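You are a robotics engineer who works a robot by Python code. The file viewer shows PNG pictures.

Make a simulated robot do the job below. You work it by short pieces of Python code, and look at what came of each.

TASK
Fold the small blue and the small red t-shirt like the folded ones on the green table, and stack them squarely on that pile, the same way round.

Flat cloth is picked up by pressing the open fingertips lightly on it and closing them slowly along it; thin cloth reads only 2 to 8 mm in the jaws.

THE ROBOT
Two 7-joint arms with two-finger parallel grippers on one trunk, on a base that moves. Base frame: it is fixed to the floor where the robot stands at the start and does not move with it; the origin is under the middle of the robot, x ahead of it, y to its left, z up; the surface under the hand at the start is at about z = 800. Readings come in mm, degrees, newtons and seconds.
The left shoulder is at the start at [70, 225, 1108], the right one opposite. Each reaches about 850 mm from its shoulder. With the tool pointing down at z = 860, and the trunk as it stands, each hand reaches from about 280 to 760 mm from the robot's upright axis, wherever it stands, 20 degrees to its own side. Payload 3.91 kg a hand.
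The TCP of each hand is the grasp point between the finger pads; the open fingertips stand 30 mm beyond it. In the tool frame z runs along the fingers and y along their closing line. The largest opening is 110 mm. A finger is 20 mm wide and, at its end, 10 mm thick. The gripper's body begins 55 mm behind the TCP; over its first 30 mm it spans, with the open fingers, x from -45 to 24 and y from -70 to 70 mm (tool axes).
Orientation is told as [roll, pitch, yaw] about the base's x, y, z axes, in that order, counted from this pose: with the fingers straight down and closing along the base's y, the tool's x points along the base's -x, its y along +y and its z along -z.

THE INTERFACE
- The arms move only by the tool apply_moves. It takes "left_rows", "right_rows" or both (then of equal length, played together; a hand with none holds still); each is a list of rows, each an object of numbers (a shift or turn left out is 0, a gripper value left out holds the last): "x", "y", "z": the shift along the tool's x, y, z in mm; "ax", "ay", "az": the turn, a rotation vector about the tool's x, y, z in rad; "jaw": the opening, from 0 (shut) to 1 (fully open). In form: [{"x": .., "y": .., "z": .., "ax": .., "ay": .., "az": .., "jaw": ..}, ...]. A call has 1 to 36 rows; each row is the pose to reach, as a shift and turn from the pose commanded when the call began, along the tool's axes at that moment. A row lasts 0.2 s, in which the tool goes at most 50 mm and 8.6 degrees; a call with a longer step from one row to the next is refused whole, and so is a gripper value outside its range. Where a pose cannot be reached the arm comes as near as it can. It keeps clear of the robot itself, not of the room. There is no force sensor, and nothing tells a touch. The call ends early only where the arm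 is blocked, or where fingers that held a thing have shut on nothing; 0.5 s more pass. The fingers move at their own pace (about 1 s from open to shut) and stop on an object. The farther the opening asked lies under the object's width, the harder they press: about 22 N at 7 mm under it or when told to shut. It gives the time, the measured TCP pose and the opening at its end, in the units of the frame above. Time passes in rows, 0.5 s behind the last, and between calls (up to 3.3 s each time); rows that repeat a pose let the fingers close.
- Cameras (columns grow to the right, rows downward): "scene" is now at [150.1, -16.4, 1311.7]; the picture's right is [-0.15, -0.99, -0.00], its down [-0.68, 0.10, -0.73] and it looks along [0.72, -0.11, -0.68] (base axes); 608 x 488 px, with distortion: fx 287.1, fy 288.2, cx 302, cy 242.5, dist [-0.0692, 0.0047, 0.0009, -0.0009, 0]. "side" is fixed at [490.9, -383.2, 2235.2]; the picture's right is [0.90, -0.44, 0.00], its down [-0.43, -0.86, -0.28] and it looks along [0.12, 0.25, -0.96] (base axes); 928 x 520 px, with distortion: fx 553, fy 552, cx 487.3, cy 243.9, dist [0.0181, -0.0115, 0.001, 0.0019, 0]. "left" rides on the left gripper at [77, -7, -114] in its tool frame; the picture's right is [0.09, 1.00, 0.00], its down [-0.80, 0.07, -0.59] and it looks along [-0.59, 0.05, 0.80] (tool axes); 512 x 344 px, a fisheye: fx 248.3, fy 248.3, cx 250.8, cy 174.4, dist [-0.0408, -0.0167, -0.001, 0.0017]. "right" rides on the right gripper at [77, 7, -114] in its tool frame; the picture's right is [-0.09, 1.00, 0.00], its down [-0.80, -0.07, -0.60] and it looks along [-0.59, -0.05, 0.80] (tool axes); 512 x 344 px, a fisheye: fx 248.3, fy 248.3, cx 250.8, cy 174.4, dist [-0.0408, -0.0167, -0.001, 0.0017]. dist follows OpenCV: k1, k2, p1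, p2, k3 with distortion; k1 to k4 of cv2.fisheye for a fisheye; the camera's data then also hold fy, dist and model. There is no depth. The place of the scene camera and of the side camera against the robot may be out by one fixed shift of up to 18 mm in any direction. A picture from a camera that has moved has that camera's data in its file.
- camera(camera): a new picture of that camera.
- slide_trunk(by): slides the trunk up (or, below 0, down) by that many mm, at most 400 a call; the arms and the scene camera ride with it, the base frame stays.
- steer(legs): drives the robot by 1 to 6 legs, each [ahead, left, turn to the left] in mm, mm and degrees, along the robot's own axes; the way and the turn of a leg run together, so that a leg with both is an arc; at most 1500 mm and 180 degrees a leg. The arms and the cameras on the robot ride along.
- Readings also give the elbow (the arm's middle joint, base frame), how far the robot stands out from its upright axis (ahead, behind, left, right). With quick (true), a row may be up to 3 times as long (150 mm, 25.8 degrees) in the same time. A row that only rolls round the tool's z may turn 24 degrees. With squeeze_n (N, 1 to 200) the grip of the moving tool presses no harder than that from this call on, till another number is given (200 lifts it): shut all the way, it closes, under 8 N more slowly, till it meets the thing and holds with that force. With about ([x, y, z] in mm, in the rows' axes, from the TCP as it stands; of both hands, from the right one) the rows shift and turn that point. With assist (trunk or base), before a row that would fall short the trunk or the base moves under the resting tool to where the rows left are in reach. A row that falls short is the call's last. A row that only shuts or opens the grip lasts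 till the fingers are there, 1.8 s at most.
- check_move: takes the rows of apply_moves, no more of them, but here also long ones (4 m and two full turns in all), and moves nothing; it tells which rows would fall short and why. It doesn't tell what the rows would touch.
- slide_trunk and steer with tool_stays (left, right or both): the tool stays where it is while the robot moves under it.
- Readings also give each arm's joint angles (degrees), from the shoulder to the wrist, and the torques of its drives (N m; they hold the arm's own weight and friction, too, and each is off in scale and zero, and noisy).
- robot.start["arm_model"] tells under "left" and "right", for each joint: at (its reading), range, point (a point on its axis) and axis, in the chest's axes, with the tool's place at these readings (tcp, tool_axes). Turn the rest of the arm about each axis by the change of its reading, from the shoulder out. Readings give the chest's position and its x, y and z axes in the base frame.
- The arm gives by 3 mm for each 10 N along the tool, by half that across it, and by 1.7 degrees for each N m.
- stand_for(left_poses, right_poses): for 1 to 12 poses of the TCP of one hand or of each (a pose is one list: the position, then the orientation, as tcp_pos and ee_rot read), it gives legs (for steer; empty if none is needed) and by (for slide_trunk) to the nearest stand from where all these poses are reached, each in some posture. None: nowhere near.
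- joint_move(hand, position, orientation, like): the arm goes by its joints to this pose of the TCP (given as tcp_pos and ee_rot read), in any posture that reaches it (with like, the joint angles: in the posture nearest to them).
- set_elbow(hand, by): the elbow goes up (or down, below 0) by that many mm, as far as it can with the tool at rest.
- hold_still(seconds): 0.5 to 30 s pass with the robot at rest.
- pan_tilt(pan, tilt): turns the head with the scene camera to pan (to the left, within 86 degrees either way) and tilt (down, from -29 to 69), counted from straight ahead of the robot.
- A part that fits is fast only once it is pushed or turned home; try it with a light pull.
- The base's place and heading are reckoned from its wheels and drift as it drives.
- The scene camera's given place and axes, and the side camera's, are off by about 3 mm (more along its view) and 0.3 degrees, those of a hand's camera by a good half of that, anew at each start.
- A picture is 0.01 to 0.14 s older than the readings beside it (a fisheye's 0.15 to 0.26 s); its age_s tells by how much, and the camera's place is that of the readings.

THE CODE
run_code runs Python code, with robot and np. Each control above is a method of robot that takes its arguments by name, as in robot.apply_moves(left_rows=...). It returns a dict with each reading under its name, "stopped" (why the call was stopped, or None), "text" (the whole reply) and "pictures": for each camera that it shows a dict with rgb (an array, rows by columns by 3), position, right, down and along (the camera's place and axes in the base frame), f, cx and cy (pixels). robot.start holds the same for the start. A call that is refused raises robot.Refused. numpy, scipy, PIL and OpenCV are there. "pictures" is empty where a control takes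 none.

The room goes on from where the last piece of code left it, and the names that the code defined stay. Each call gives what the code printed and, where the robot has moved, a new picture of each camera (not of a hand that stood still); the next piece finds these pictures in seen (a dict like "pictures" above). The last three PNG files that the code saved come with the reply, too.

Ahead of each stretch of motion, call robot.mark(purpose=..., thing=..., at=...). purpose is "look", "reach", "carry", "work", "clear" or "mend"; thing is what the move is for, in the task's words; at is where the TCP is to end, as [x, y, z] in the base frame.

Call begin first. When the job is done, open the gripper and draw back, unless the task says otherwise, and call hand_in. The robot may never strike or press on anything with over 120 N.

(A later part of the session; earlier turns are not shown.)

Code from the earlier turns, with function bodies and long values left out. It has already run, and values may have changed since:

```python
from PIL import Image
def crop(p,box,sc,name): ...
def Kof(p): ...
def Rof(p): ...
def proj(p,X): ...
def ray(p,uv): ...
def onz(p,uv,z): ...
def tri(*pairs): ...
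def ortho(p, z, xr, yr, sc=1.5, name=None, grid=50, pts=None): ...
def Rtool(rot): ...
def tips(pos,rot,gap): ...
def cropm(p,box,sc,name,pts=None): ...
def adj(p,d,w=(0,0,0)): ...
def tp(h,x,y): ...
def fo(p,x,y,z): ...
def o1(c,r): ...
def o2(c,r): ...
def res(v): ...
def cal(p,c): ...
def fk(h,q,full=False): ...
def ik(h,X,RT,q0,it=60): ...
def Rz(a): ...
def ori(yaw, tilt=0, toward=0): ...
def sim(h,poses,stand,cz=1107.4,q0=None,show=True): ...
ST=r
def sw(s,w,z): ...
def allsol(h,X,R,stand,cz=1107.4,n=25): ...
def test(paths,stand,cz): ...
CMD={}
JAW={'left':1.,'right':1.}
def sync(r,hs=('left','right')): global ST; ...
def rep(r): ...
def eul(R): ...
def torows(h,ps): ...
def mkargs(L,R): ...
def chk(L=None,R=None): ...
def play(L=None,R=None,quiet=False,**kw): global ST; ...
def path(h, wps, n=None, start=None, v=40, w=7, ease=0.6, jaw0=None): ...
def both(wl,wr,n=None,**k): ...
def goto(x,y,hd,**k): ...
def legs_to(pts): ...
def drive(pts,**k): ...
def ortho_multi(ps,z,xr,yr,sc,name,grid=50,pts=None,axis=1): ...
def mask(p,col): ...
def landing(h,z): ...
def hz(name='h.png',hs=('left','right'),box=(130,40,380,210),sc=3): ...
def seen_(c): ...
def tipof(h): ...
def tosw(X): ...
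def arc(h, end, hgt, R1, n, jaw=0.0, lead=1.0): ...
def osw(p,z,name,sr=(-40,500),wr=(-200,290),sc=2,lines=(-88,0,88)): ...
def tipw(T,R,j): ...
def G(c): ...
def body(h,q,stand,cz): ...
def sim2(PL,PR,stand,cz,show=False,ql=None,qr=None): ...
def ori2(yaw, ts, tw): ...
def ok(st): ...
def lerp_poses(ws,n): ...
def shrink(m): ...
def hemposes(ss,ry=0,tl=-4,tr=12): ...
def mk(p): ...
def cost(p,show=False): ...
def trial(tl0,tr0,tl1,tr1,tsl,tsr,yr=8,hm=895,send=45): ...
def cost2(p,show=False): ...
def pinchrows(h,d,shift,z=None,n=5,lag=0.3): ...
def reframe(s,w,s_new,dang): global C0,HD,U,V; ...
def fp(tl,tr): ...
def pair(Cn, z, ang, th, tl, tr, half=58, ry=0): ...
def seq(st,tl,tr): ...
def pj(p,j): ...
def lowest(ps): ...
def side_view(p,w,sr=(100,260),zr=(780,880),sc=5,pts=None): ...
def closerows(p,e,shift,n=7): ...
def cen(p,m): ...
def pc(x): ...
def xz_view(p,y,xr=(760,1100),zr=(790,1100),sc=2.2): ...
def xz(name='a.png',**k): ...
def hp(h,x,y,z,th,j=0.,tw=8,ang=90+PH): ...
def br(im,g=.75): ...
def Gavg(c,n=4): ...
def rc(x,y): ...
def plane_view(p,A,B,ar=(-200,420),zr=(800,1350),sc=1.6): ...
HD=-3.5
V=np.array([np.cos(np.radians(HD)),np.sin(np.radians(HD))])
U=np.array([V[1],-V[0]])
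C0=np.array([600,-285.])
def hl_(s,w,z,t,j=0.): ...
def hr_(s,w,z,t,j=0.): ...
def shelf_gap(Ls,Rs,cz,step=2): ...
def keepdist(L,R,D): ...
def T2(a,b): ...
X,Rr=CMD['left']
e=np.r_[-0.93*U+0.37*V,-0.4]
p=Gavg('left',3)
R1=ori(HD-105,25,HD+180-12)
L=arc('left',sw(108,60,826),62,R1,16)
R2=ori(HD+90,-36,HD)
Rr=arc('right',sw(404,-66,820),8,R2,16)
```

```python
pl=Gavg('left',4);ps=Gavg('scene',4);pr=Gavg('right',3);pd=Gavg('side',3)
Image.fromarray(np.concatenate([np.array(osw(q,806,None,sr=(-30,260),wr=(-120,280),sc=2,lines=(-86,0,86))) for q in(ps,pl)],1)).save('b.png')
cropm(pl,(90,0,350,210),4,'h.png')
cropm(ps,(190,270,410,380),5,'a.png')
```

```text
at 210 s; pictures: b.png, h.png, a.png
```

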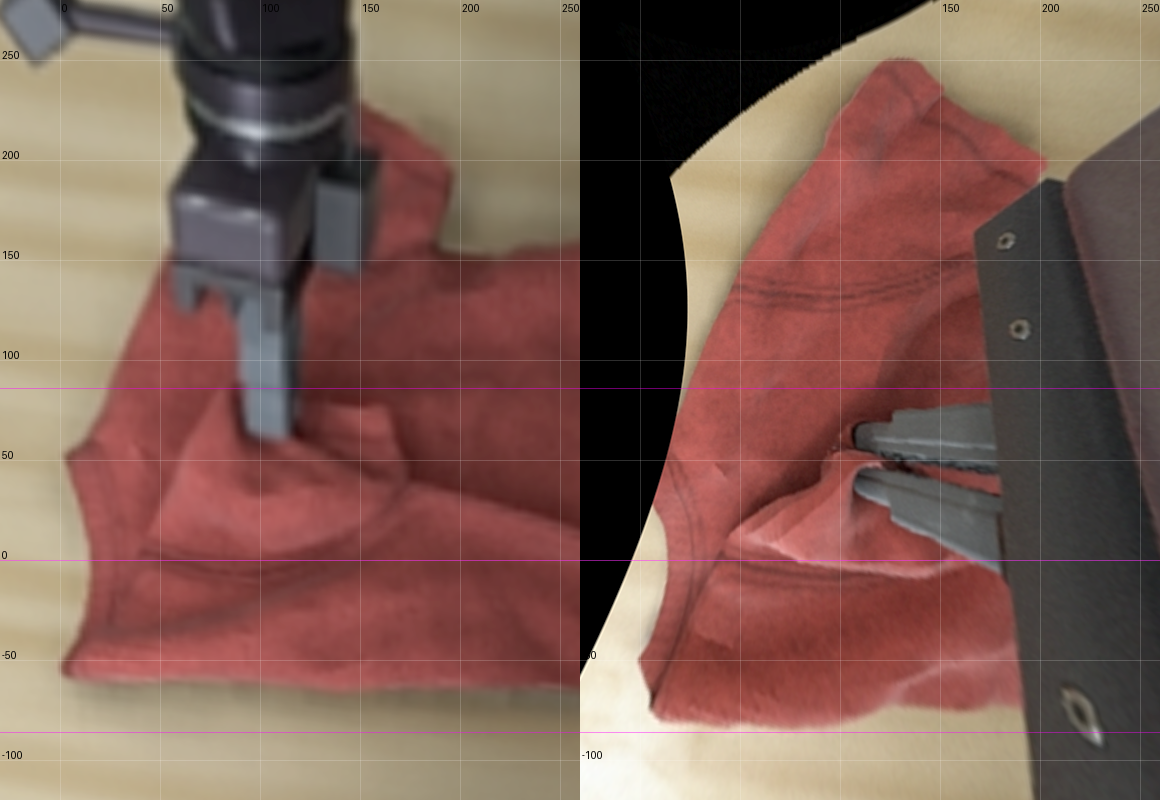

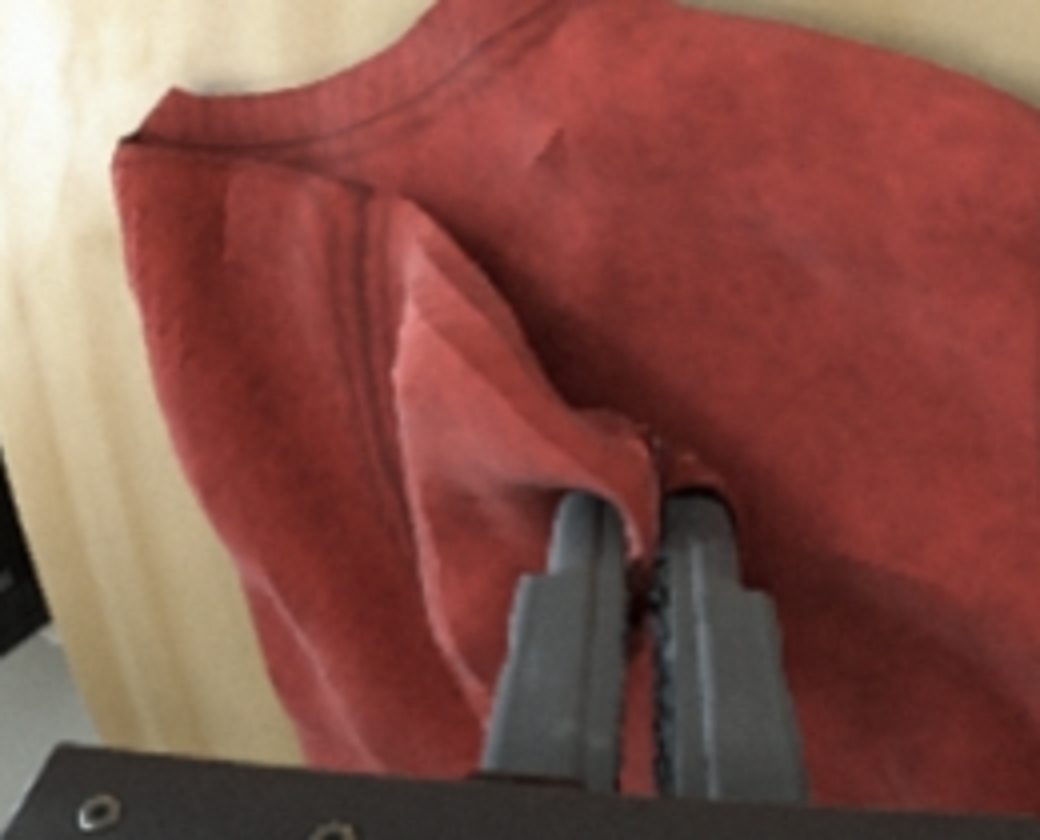

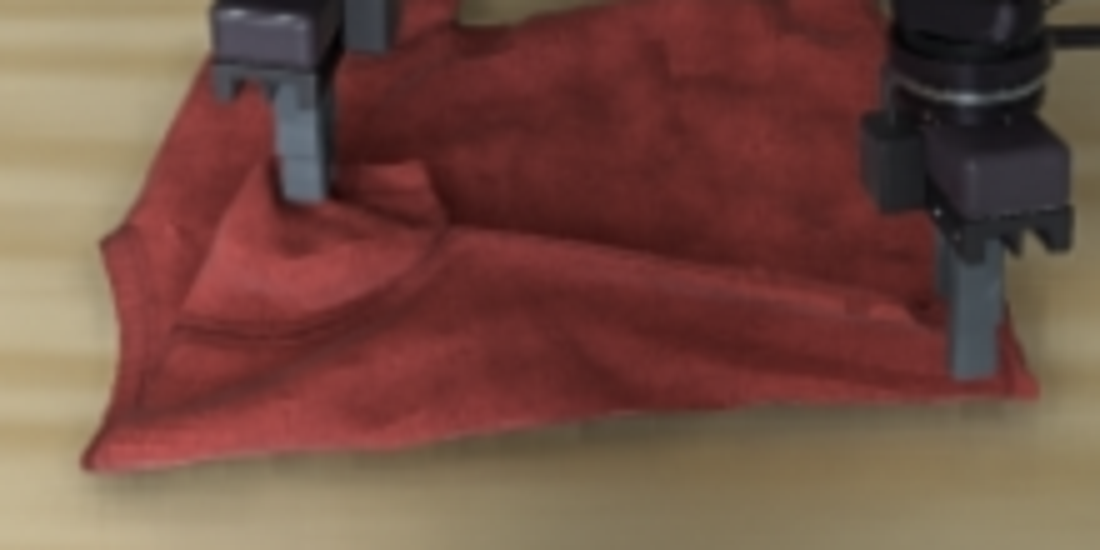

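```python
L=path('left',[tipw(sw(128,28,880),ori(HD-105,20,HD+168),0),tipw(sw(146,-30,930),ori(HD-105,8,HD+168),0),tipw(sw(152,-92,932),ori(HD-105,0,HD+168),0)],n=12)
chk(L,None)
robot.mark(purpose="mend",thing="near fold of the small red t-shirt",at=[float(v) for v in L[-1][0]])
play(L,None)
pl=Gavg('left',3);ps=Gavg('scene',3)
Image.fromarray(np.concatenate([np.array(osw(q,803,None,sr=(-30,460),wr=(-160,200),sc=2,lines=(-86,0,86))) for q in(ps,pl)],0)).save('b.png')
```

```text
every row is in reach
t 212.7 stopped None base [116.3, -491.4, -3.5] chest [120.0, -492.5, 1280.4]
left [443.2, -451.5, 962.4] [-0.2, 0.1, -101.2] gap 4.6 d [ 0.6 -0.3  0.4] q [101, 24, -112, 125, -70, -2, 92] el [483.0, -186.0, 1326.0]
right [502.9, -700.0, 844.5] [35.7, 0.0, 93.7] gap 3.0 d [ 0.  -0.3  0.2] q [86, 16, -129, 70, -77, 35, 41] el [455.0, -810.0, 1245.0]
EXTRA ["left joints allow a turn about the tool's z of: [280.0, -80.0]"]
at 213 s; pictures: scene, left, side, b.png
```

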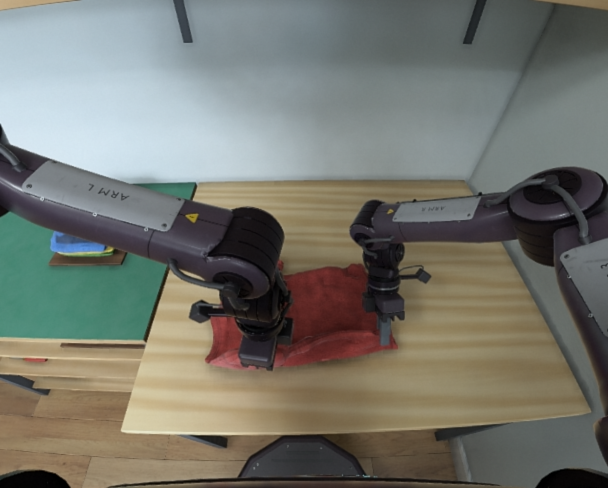

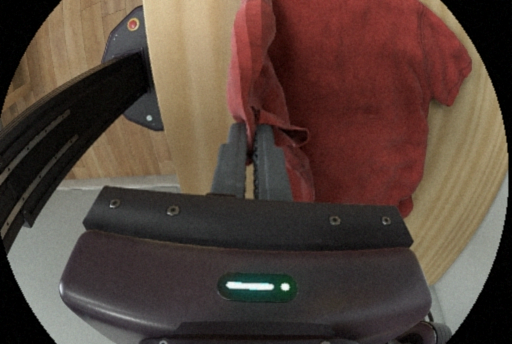

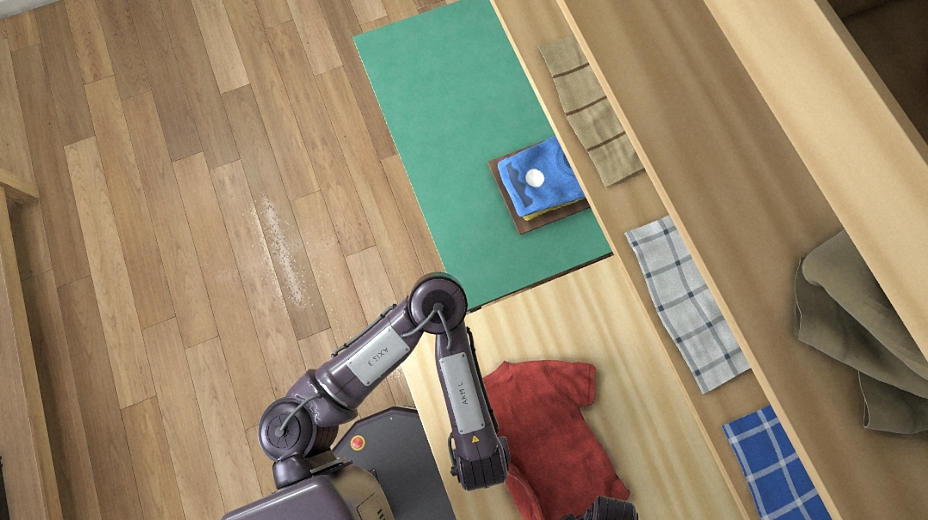

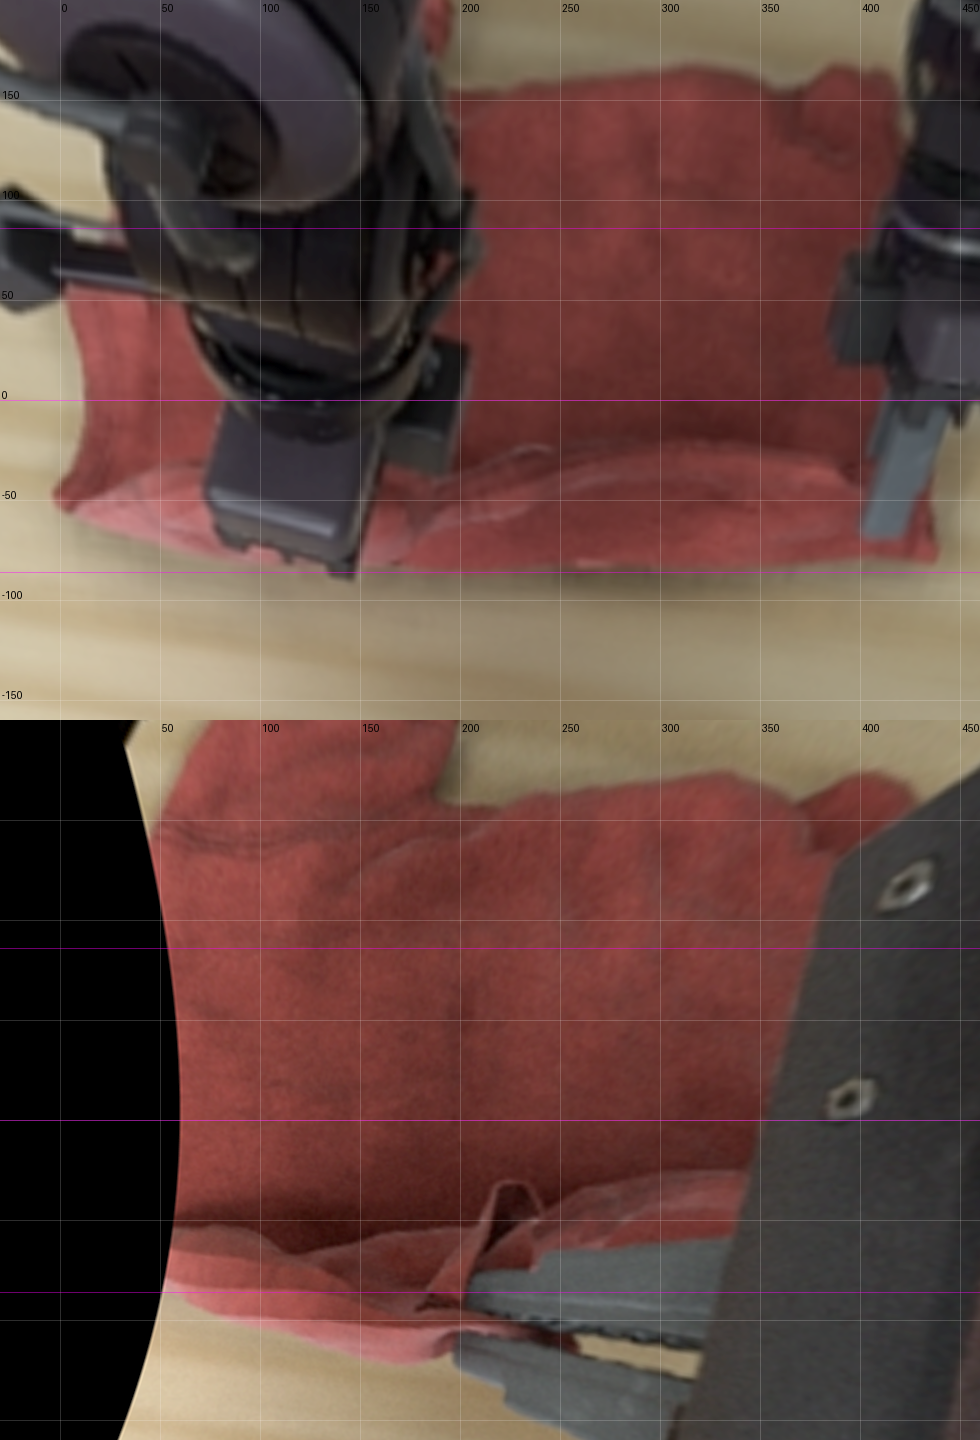

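```python
L=path('left',[tipw(sw(148,-158,908),ori(HD-105,14,HD),0)],n=5)
chk(L,None)
robot.mark(purpose="mend",thing="near fold of the small red t-shirt",at=[float(v) for v in L[-1][0]])
play(L,None)
pl=Gavg('left',3);ps=Gavg('scene',3)
Image.fromarray(np.concatenate([np.array(osw(q,803,None,sr=(-30,460),wr=(-200,160),sc=2,lines=(-86,0,86))) for q in(ps,pl)],0)).save('b.png')
```

```text
every row is in reach
t 214.6 stopped None base [116.3, -491.4, -3.5] chest [119.6, -493.2, 1280.8]
left [369.6, -453.0, 937.0] [13.5, 3.8, -100.8] gap 4.6 d [ 0.3 -1.  -0.1] q [102, 2, -119, 137, -72, -21, 124] el [494.0, -296.0, 1333.0]
right [502.8, -700.5, 844.5] [35.7, 0.0, 93.7] gap 3.0 d [-0.1 -0.8  0.2] q [86, 16, -129, 70, -77, 35, 41] el [455.0, -809.0, 1245.0]
EXTRA ["left joints allow a turn about the tool's z of: [190.0, -50.0]"]
at 215 s; pictures: scene, left, side, b.png
```

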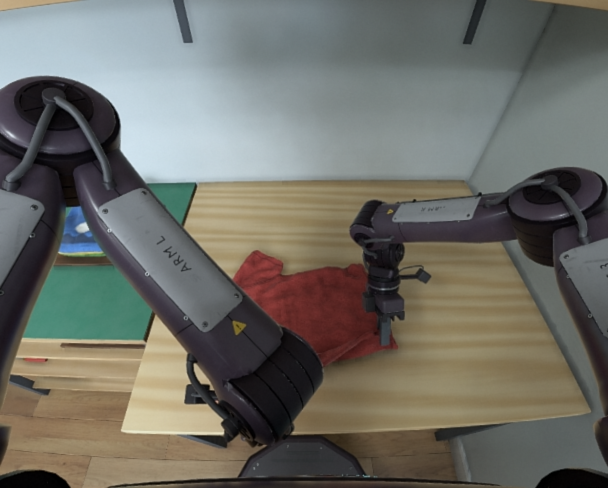

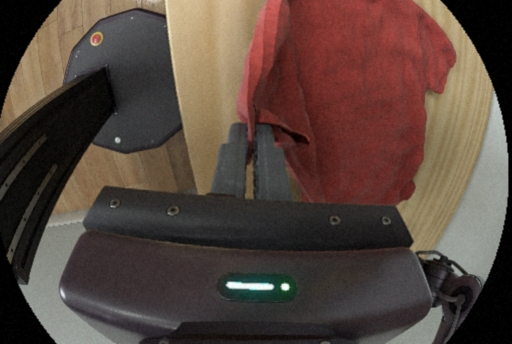

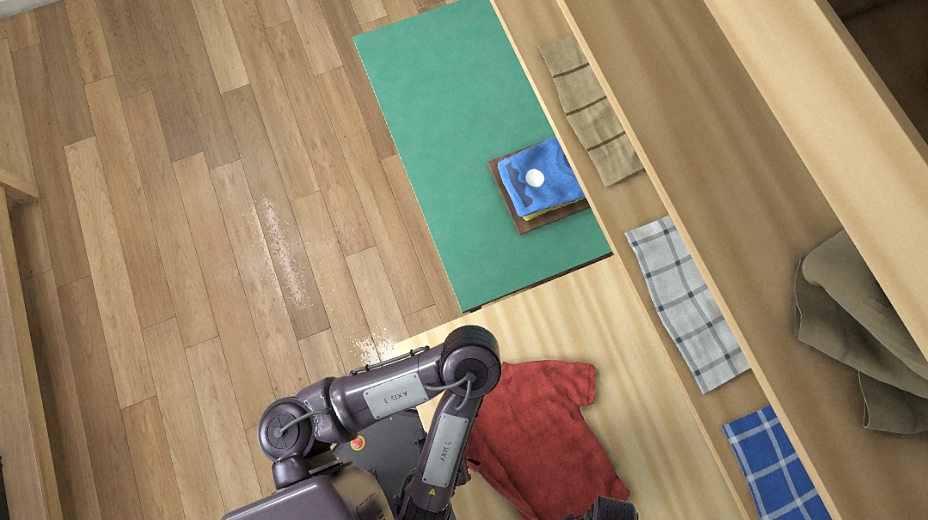

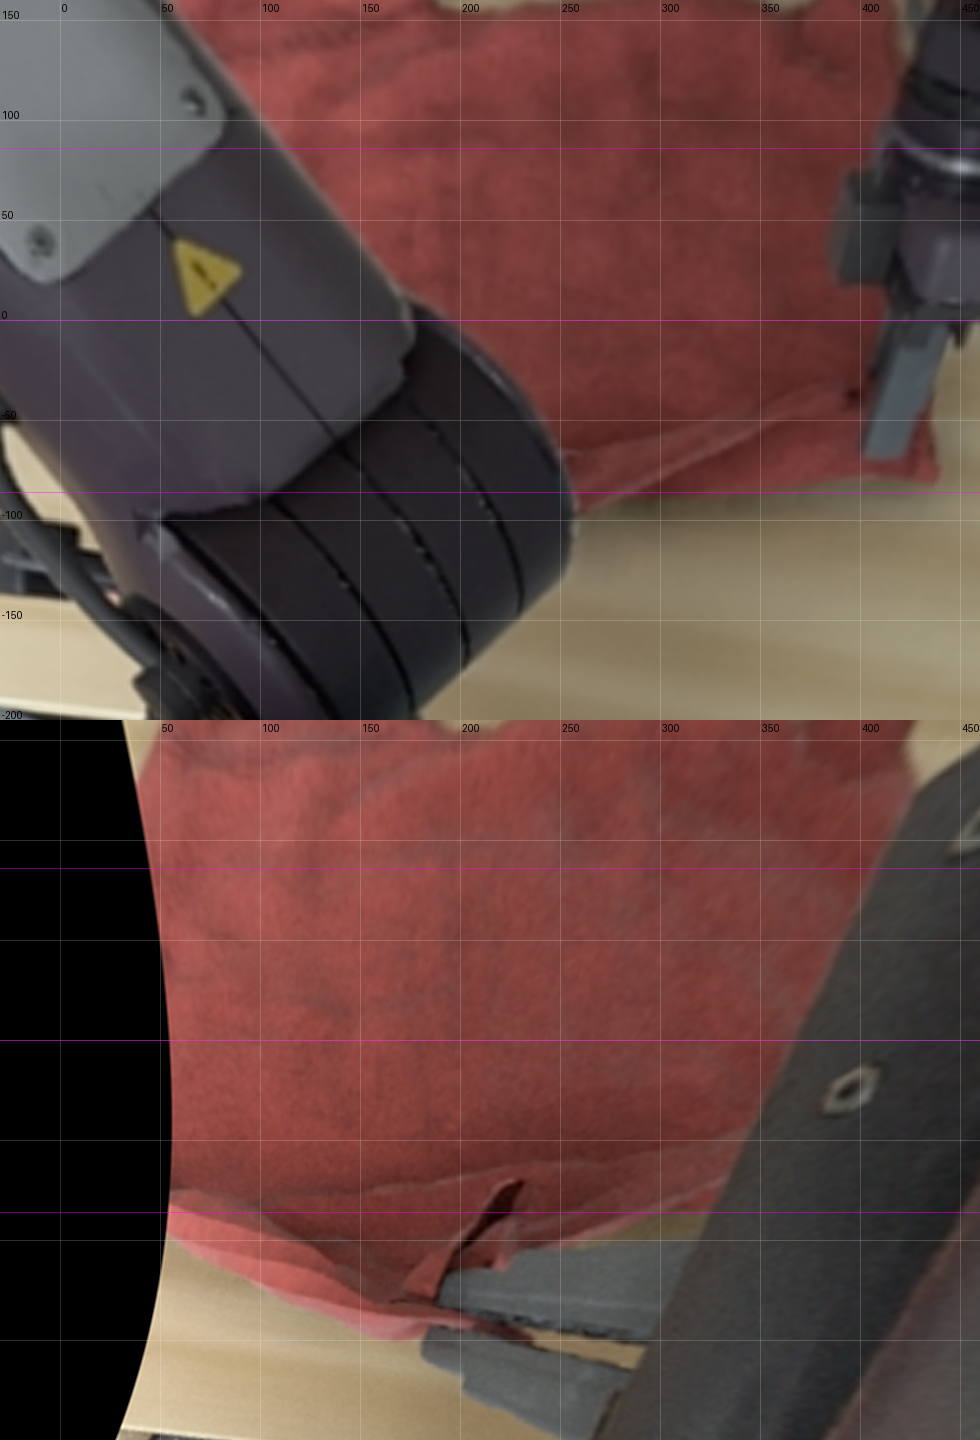

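```python
Re=ori(HD-105,25,HD+168)
L=path('left',[tipw(sw(146,-135,880),ori(HD-105,8,HD),0),tipw(sw(148,-80,878),ori(HD-105,4,HD+168),0),tipw(sw(150,-20,868),ori(HD-105,16,HD+168),0),tipw(sw(150,14,848),Re,0),tipw(sw(150,24,830),Re,0)],n=14,ease=.5)
chk(L,None)
robot.mark(purpose="work",thing="fold the near side of the small red t-shirt",at=[float(v) for v in L[-1][0]])
play(L,None)
pl=Gavg('left',3);ps=Gavg('scene',3)
Image.fromarray(np.concatenate([np.array(osw(q,806,None,sr=(-30,460),wr=(-160,200),sc=2,lines=(-86,0,86))) for q in(ps,pl)],0)).save('b.png')
```

```text
every row is in reach
t 218.0 stopped None base [116.3, -491.4, -3.5] chest [120.9, -492.9, 1282.0]
left [571.5, -443.9, 857.6] [-24.8, -1.0, -101.0] gap 4.6 d [ 0.7 -0.6  0.4] q [89, 4, -130, 66, -66, 36, 53] el [499.0, -287.0, 1266.0]
right [503.1, -700.2, 844.4] [35.7, 0.0, 93.7] gap 3.0 d [ 0.2 -0.5  0.1] q [85, 16, -129, 70, -76, 34, 41] el [455.0, -809.9, 1246.0]
EXTRA ["left joints allow a turn about the tool's z of: [240.0, -130.0]"]
at 218 s; pictures: scene, left, side, b.png
```

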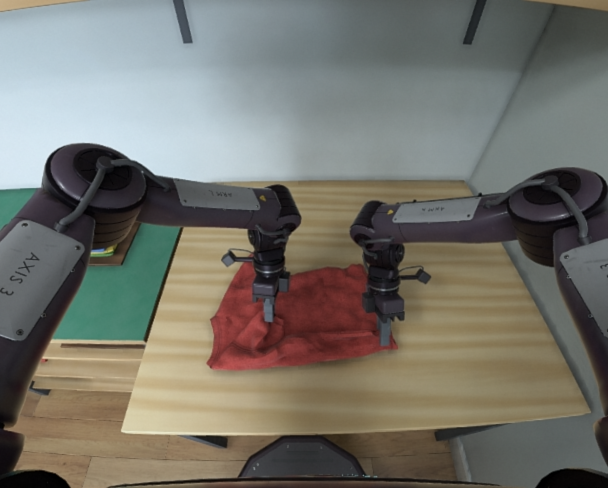

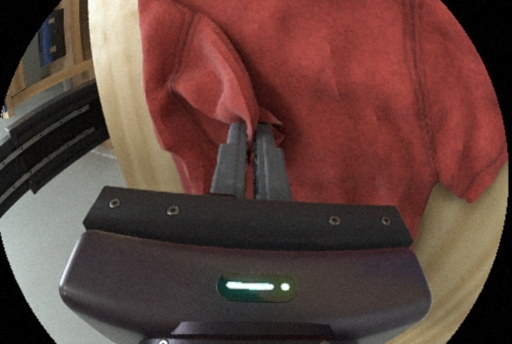

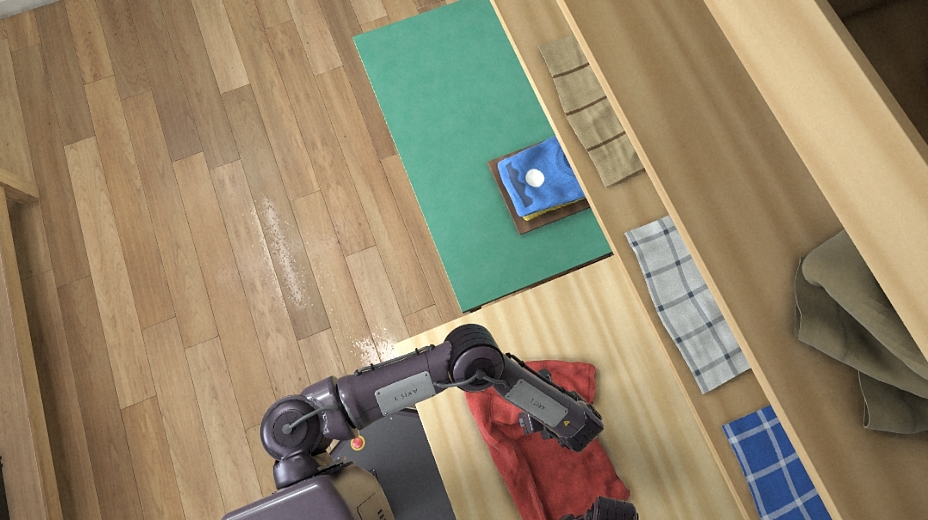

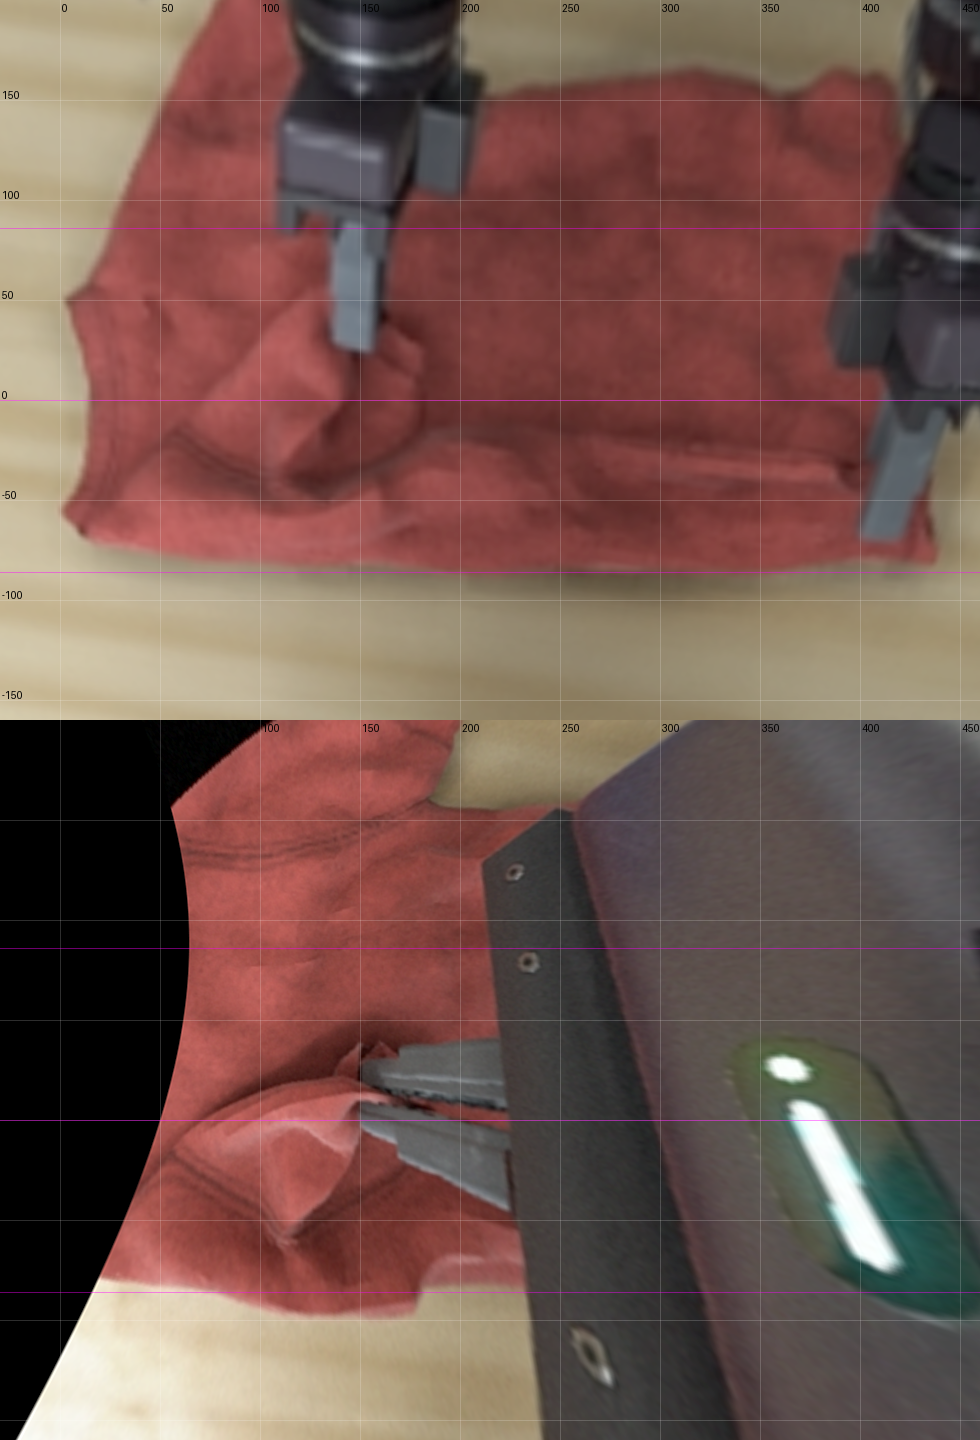

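```python
R2=CMD['right'][1]
wl=[tipw(sw(145,37,825),Re,0),tipw(sw(141,52,826),Re,.30),tipw(sw(137,85,828),Re,.33),tipw(sw(132,125,870),ori(HD-105,12,HD+168),.33)]
wr=[tipw(sw(404,-65,821),R2,0),tipw(sw(404,-54,825),R2,.28),tipw(sw(404,-8,826),R2,.30),tipw(sw(404,40,868),ori(HD+90,-20,HD),.32)]
def seg(h,wps,ns):
    o=[];st=(CMD[h][0],CMD[h][1],JAW[h])
    for w_,n in zip(wps,ns):
        o+=path(h,[w_],n=n,start=st,ease=0);st=o[-1]
    return o
L=seg('left',wl,(2,4,4,3));Rr=seg('right',wr,(2,4,4,3))
chk(L,Rr);print(np.round(lowest(L)),np.round(lowest(Rr)))
```

```text
every row is in reach
[823. 821. 819. 818. 816. 815. 815. 815. 816. 816. 832. 848. 864.] [815. 815. 814. 813. 811. 810. 810. 810. 810. 810. 826. 842. 859.]
at 218 s; pictures: scene, side
```

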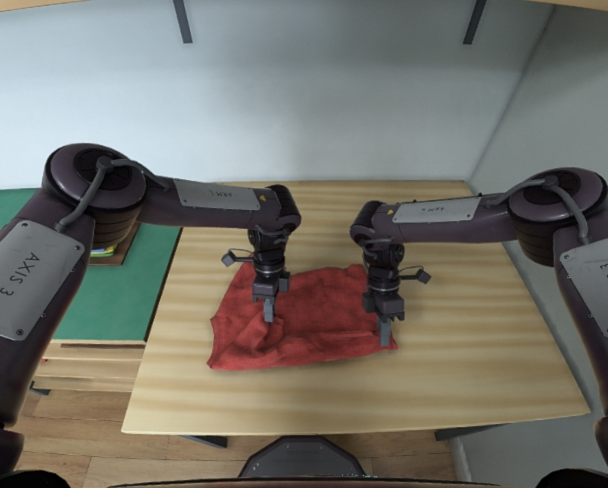

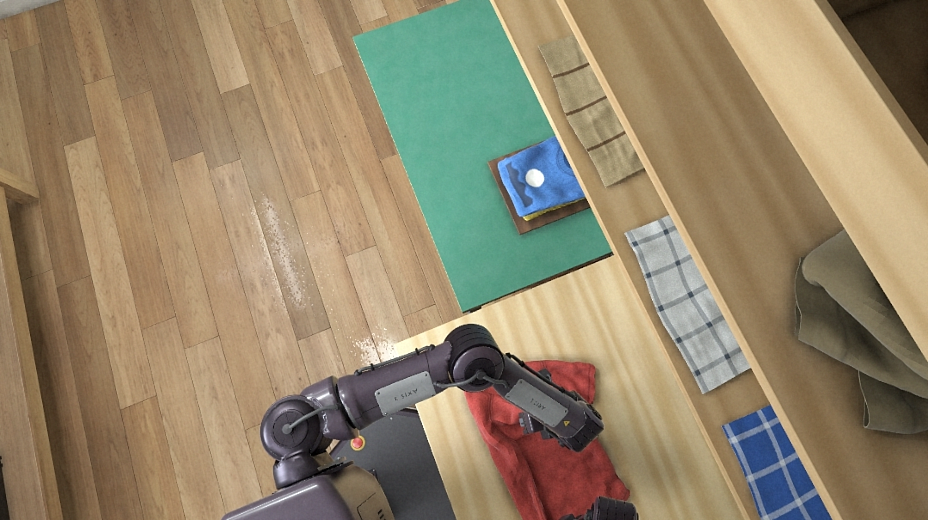

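```python
robot.mark(purpose="clear",thing="near fold of the small red t-shirt",at=[float(v) for v in L[-1][0]])
play(L,Rr)
pl=Gavg('left',3);ps=Gavg('scene',3);pr=Gavg('right',3)
osw(ps,806,'b.png',sr=(-30,480),wr=(-140,280),sc=2,lines=(-86,0,86))
Image.fromarray(np.concatenate([np.array(osw(pl,804,None,sr=(-30,250),wr=(-140,280),sc=2,lines=(-86,0,86))),np.array(osw(pr,804,None,sr=(250,480),wr=(-140,280),sc=2,lines=(-86,0,86)))],1)).save('c.png')
```

```text
t 221.8 stopped None base [116.3, -491.4, -3.5] chest [121.2, -492.7, 1280.7]
left [664.4, -417.9, 900.1] [-11.8, -0.5, -101.2] gap 36.6 d [ 0.4 -0.2  0.8] q [95, 7, -130, 62, -64, 32, 48] el [499.0, -269.0, 1296.0]
right [600.5, -693.2, 897.0] [20.1, 0.0, 93.8] gap 34.0 d [-0.8 -0.   0.8] q [94, 16, -127, 68, -73, 31, 42] el [458.0, -808.0, 1290.0]
EXTRA ["left joints allow a turn about the tool's z of: [230.0, -140.0]", "right joints allow a turn about the tool's z of: [130.0, -220.0]"]
at 222 s; pictures: scene, right, left, side, b.png, c.png
```

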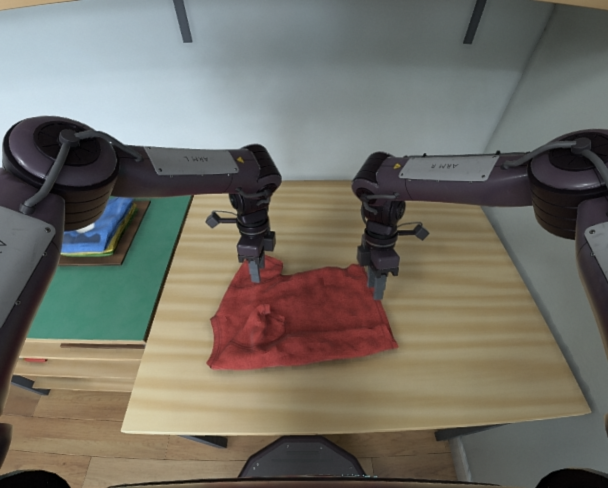

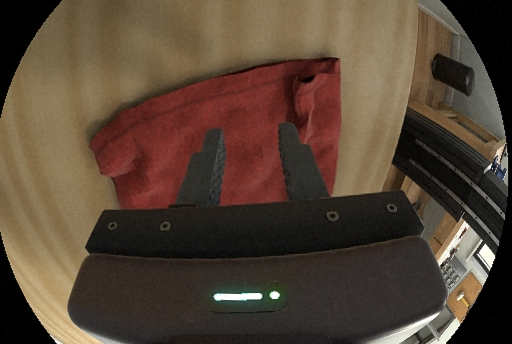

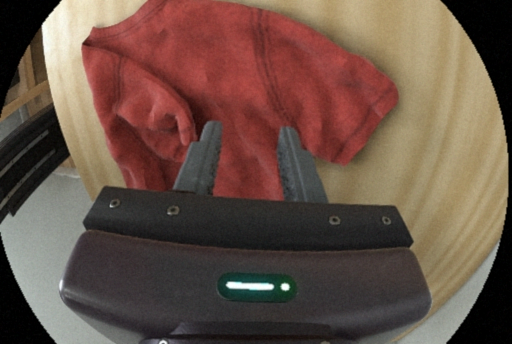

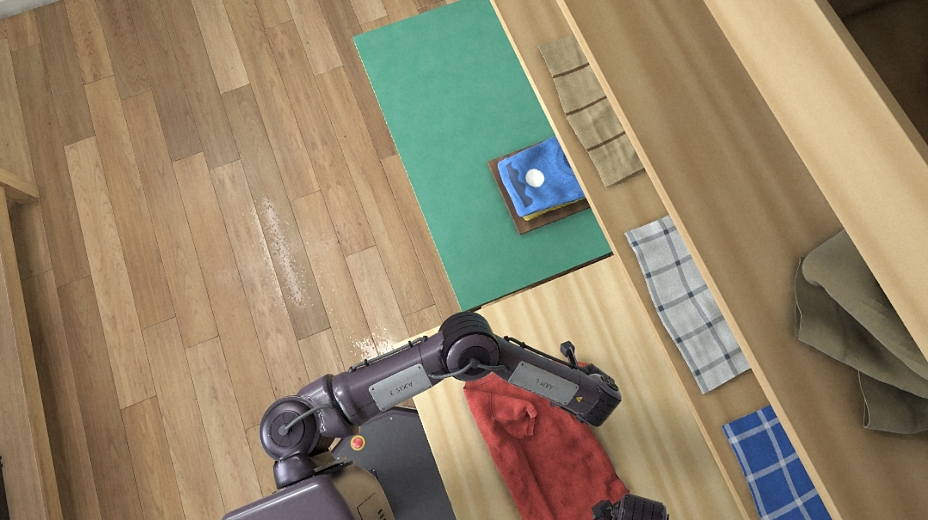

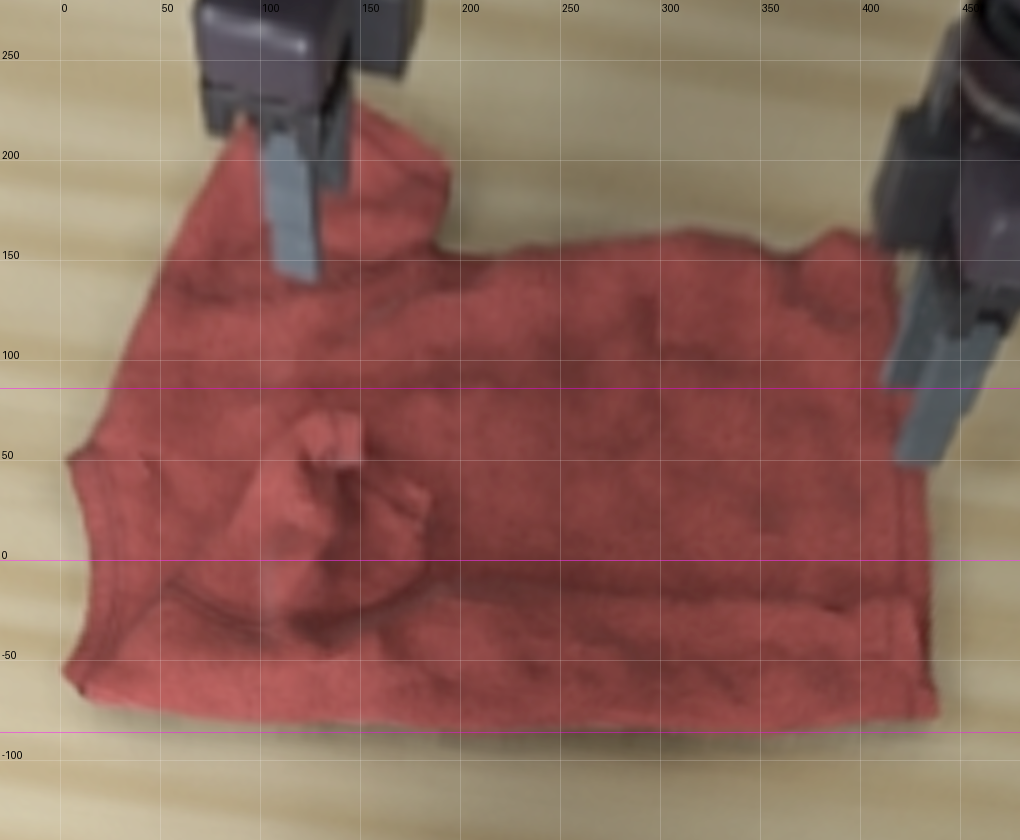

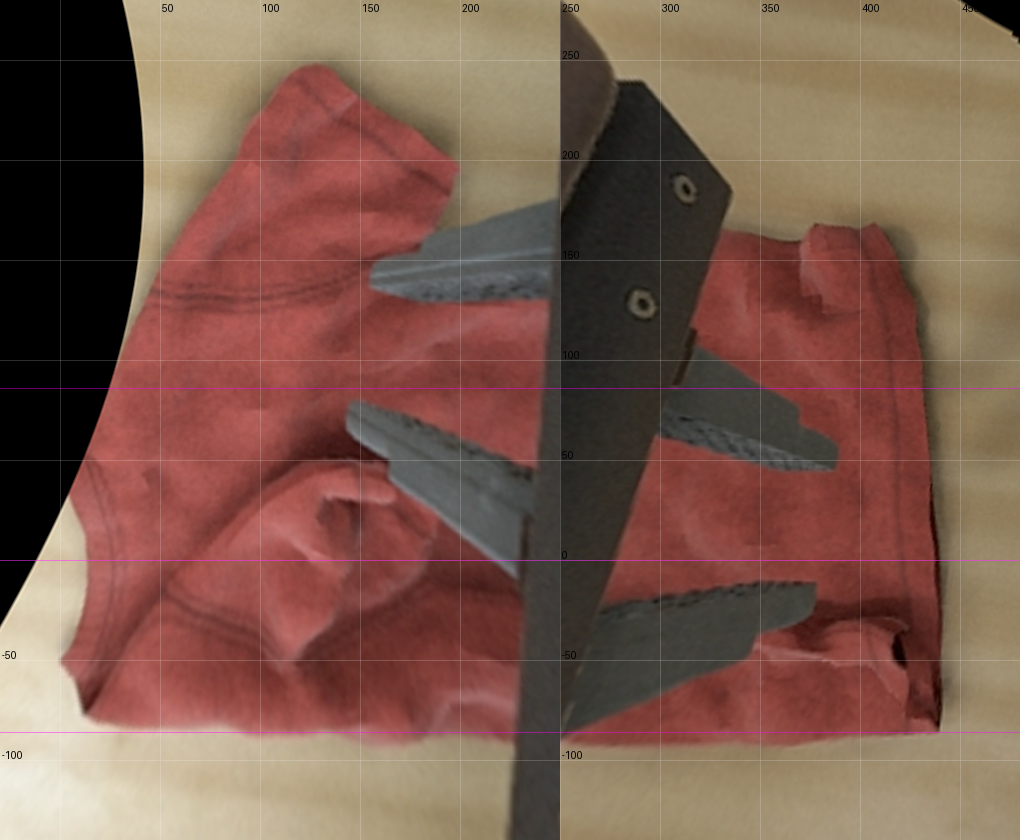

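```python
pd=Gavg('side',4);pl=Gavg('left',5);ps=Gavg('scene',5)
cropm(pl,(90,30,230,190),6,'h.png');cropm(ps,(225,290,305,360),12,'a.png');cropm(pd,(480,380,560,450),12,'d.png')
```

```text
at 222 s; pictures: h.png, a.png, d.png
```

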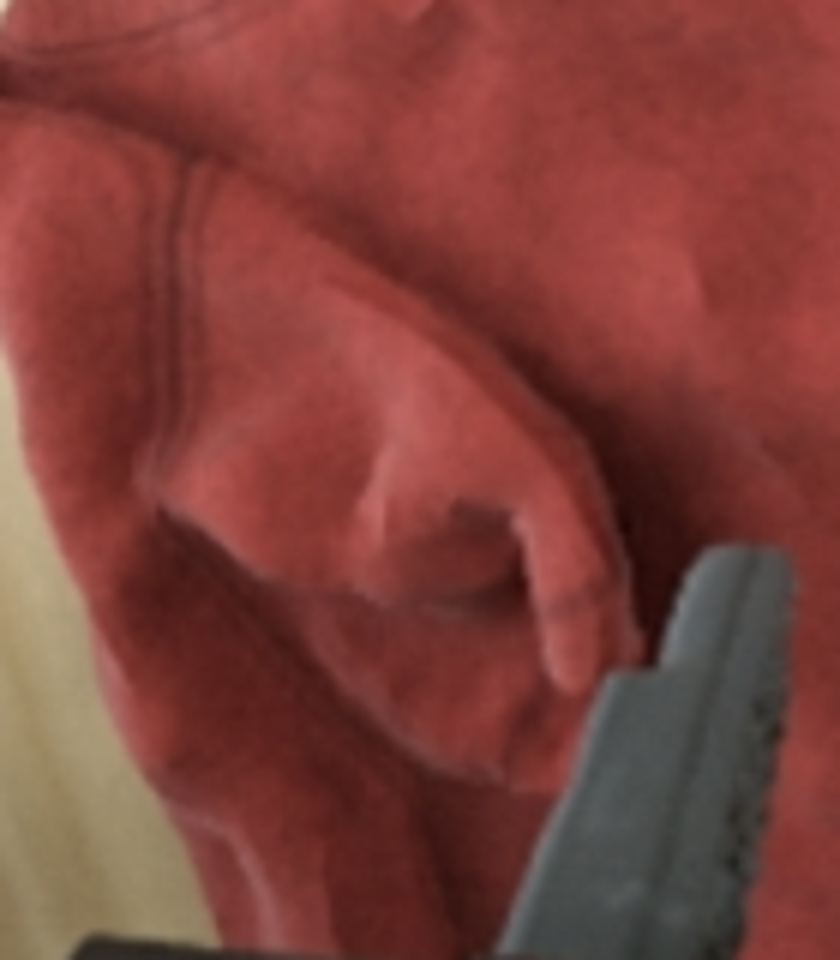

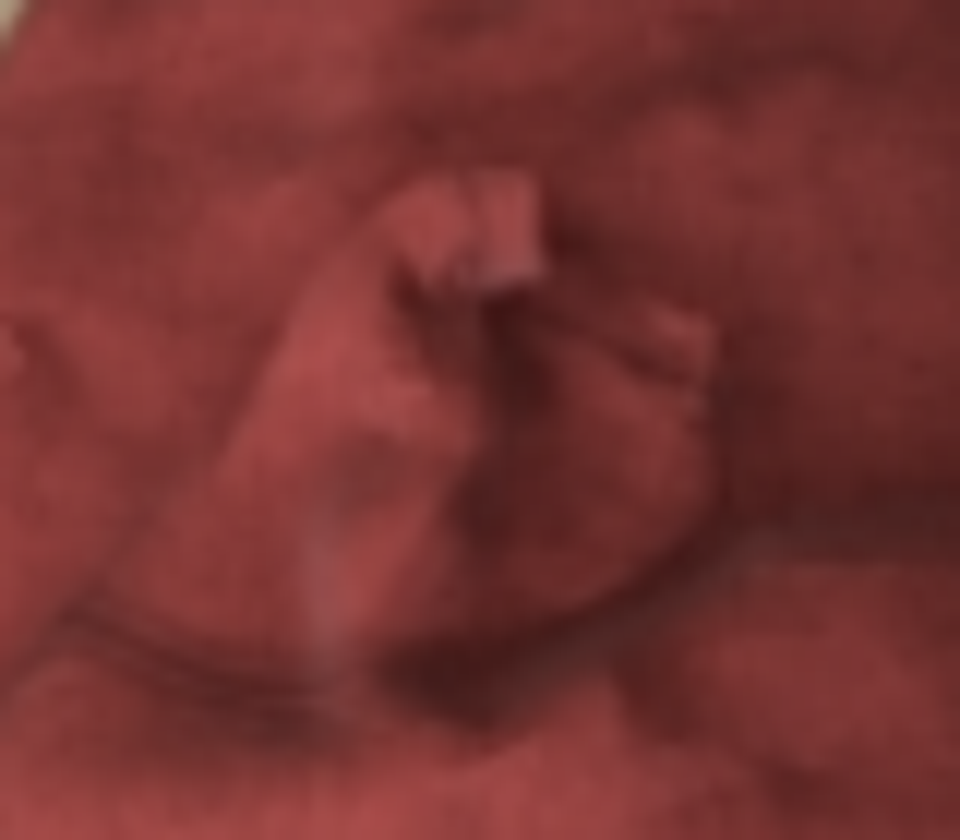

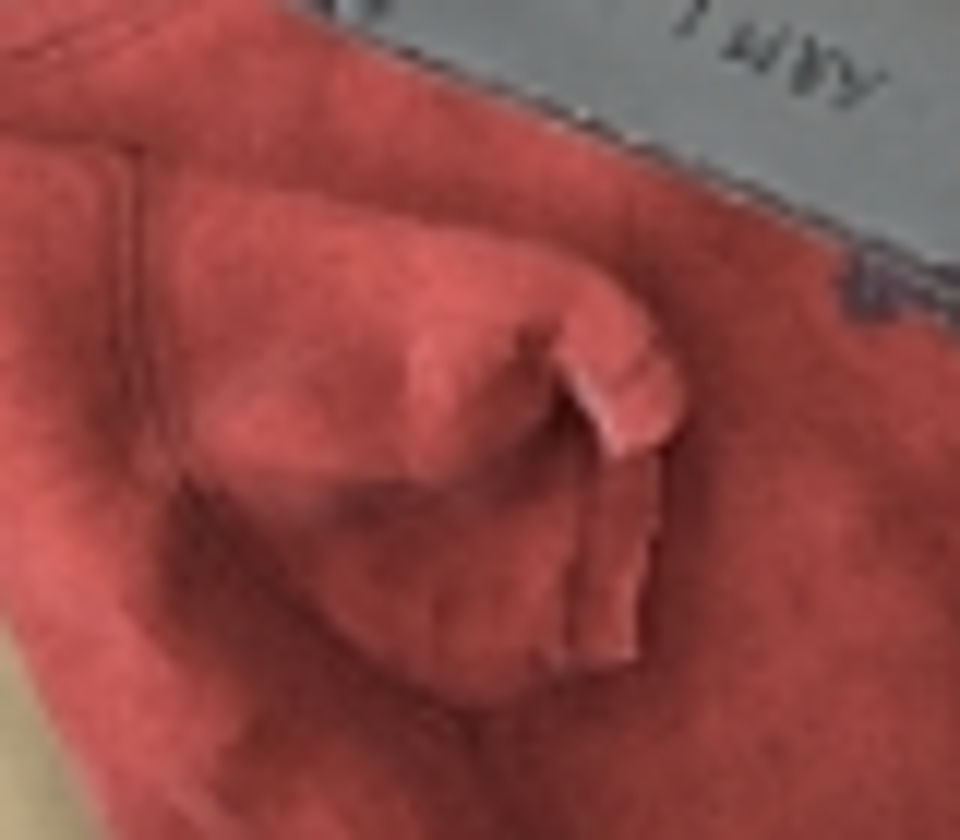

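```python
def T3(a,b,pa=None,pb=None):
    X=tri((pl,(90+a[0]/6,30+a[1]/6)),(ps,(225+b[0]/12,290+b[1]/12)))
    X=X[0] if isinstance(X,tuple) else X
    return np.r_[tosw(X),round(X[2],1)]
for nm,a,b in [('tip',(570,692),(542,275)),('tipseam',(540,612),(470,285)),('curl',(640,650),(530,175)),('hump',(355,560),(478,445)),('seam',(150,490),(330,690)),('shoulder',(190,158),(75,605))]:
    print(nm,T3(a,b))
```

```text
tip [156.   41.7 820.8]
tipseam [141.2  41.1 820.9]
curl [151.6  60.3 824.4]
hump [134.8   6.1 816.9]
seam [108.7 -37.8 817.7]
shoulder [ 55.1 -11.8 807.7]
at 222 s; pictures: none, as the robot has not moved
```

```python
Rl0=ori(HD-125);Rr0=ori(HD+90)
PL=[tipw(sw(133,228,800),Rl0,0),tipw(sw(135,86,930),ori(HD-115,12,HD),0),tipw(sw(137,-50,828),ori(HD-110,25,HD),0),tipw(sw(137,-100,828),ori(HD-110,25,HD),0)]
PR=[tipw(sw(395,152,800),Rr0,0),tipw(sw(400,90,850),ori(HD+90,15,HD),0),tipw(sw(404,40,822),ori(HD+90,35,HD),0),tipw(sw(404,-15,825),ori(HD+90,35,HD),0)]
QL=ST['left_joint angles'];QR=ST['right_joint angles']
for x in(150,165,180,195,210):
    for cz in(1281,1220,1162):
        print(x,cz,sim2(PL,PR,(x,-491,-3.5),cz))
```

```text
150 1281 [(0, 0, 143), (0, 0, 154), (0, 0, 149), (0, 0, 135)]
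150 1220 [(0, 0, 140), (0, 0, 154), (0, 0, 153), (0, 0, 146)]
150 1162 [(0, 0, 134), (0, 0, 154), (0, 0, 158), (0, 0, 158)]
165 1281 [(0, 0, 149), (0, 0, 154), (0, 0, 145), (0, 0, 133)]
165 1220 [(0, 0, 145), (0, 0, 154), (0, 0, 151), (0, 0, 145)]
165 1162 [(0, 0, 138), (0, 0, 154), (0, 0, 158), (0, 0, 158)]
180 1281 [(0, 0, 154), (0, 0, 154), (0, 0, 141), (0, 0, 132)]
180 1220 [(0, 0, 149), (0, 0, 154), (0, 0, 149), (0, 0, 145)]
180 1162 [(0, 0, 142), (0, 0, 154), (0, 0, 158), (1, 0, 156)]
195 1281 [(0, 0, 154), (0, 0, 154), (0, 0, 138), (0, 0, 131)]
195 1220 [(0, 0, 152), (0, 0, 154), (0, 0, 148), (0, 0, 145)]
195 1162 [(0, 0, 145), (0, 0, 154), (0, 0, 158), (7, 12, 153)]
210 1281 [(0, 0, 154), (0, 0, 154), (0, 0, 135), (0, 0, 131)]
210 1220 [(0, 0, 154), (0, 0, 154), (0, 0, 147), (0, 0, 146)]
210 1162 [(0, 0, 148), (0, 0, 154), (0, 0, 158), (11, 28, 148)]
at 222 s; pictures: none, as the robot has not moved
```

```python
for x in(116,130,140):
    print(x,sim2(PL,PR,(x,-491,-3.5),1281,show=True))
print(sim2(PL,PR,(170,-491,-3.5),1281,show=True))
```

```text
[  75.  -10. -147.   16.  -51.   44.   22.] [  78.   10. -113.   42.  -64.   10.   30.] (1, 0, 116) ymin -829.0
[  98.   27. -112.  100.  -69.   -8.   55.] [  79.   39. -102.   91.  -60.  -19.   42.] (0, 0, 154) ymin -963.0
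[  79.   20. -119.  117.  -72.  -48.   85.] [  61.   56. -102.  111.  -23.  -46.   19.] (0, 0, 158) ymin -1022.0
[  83.    8. -127.  121.  -75.  -47.  106.] [ 51.  63. -98. 120. -14. -51.  10.] (0, 0, 143) ymin -1041.0
116 [(1, 0, 116), (0, 0, 154), (0, 0, 158), (0, 0, 143)]
[  76.   -6. -131.   20.  -60.   30.   12.] [  79.   14. -112.   50.  -64.    7.   32.] (0, 0, 124) ymin -848.0
[  98.   28. -112.  104.  -69.   -9.   57.] [  79.   40. -103.   95.  -60.  -21.   43.] (0, 0, 154) ymin -970.0
[  80.   18. -121.  118.  -73.  -48.   90.] [  60.   57. -103.  113.  -21.  -48.   18.] (0, 0, 155) ymin -1027.0
[  84.    4. -130.  123.  -76.  -46.  112.] [ 50.  64. -99. 122. -11. -52.   7.] (0, 0, 139) ymin -1045.0
130 [(0, 0, 124), (0, 0, 154), (0, 0, 155), (0, 0, 139)]
[  77.   -2. -120.   26.  -64.   19.    8.] [  79.   16. -112.   54.  -63.    6.   34.] (0, 0, 136) ymin -859.0
[  98.   28. -112.  106.  -70.  -10.   59.] [  79.   41. -103.   97.  -60.  -21.   44.] (0, 0, 154) ymin -974.0
[  81.   16. -123.  119.  -73.  -48.   94.] [  59.   58. -103.  115.  -20.  -49.   17.] (0, 0, 152) ymin -1029.0
[  85.    1. -131.  124.  -76.  -45.  116.] [  48.   65. -100.  124.   -8.  -53.    5.] (0, 0, 137) ymin -1047.0
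140 [(0, 0, 136), (0, 0, 154), (0, 0, 152), (0, 0, 137)]
[  79.    8. -115.   46.  -63.   10.   15.] [  80.   22. -112.   65.  -63.    1.   39.] (0, 0, 151) ymin -887.0
[ 100.   28. -113.  112.  -69.  -11.   64.] [  78.   45. -104.  104.  -60.  -24.   47.] (0, 0, 154) ymin -986.0
[  83.    8. -128.  122.  -75.  -47.  107.] [  57.   61. -105.  120.  -14.  -51.   13.] (0, 0, 143) ymin -1038.0
[  85.   -9. -134.  125.  -78.  -43.  128.] [  44.   68. -101.  127.    3.  -55.   -4.] (0, 0, 133) ymin -1052.0
[(0, 0, 151), (0, 0, 154), (0, 0, 143), (0, 0, 133)]
at 222 s; pictures: none, as the robot has not moved
```

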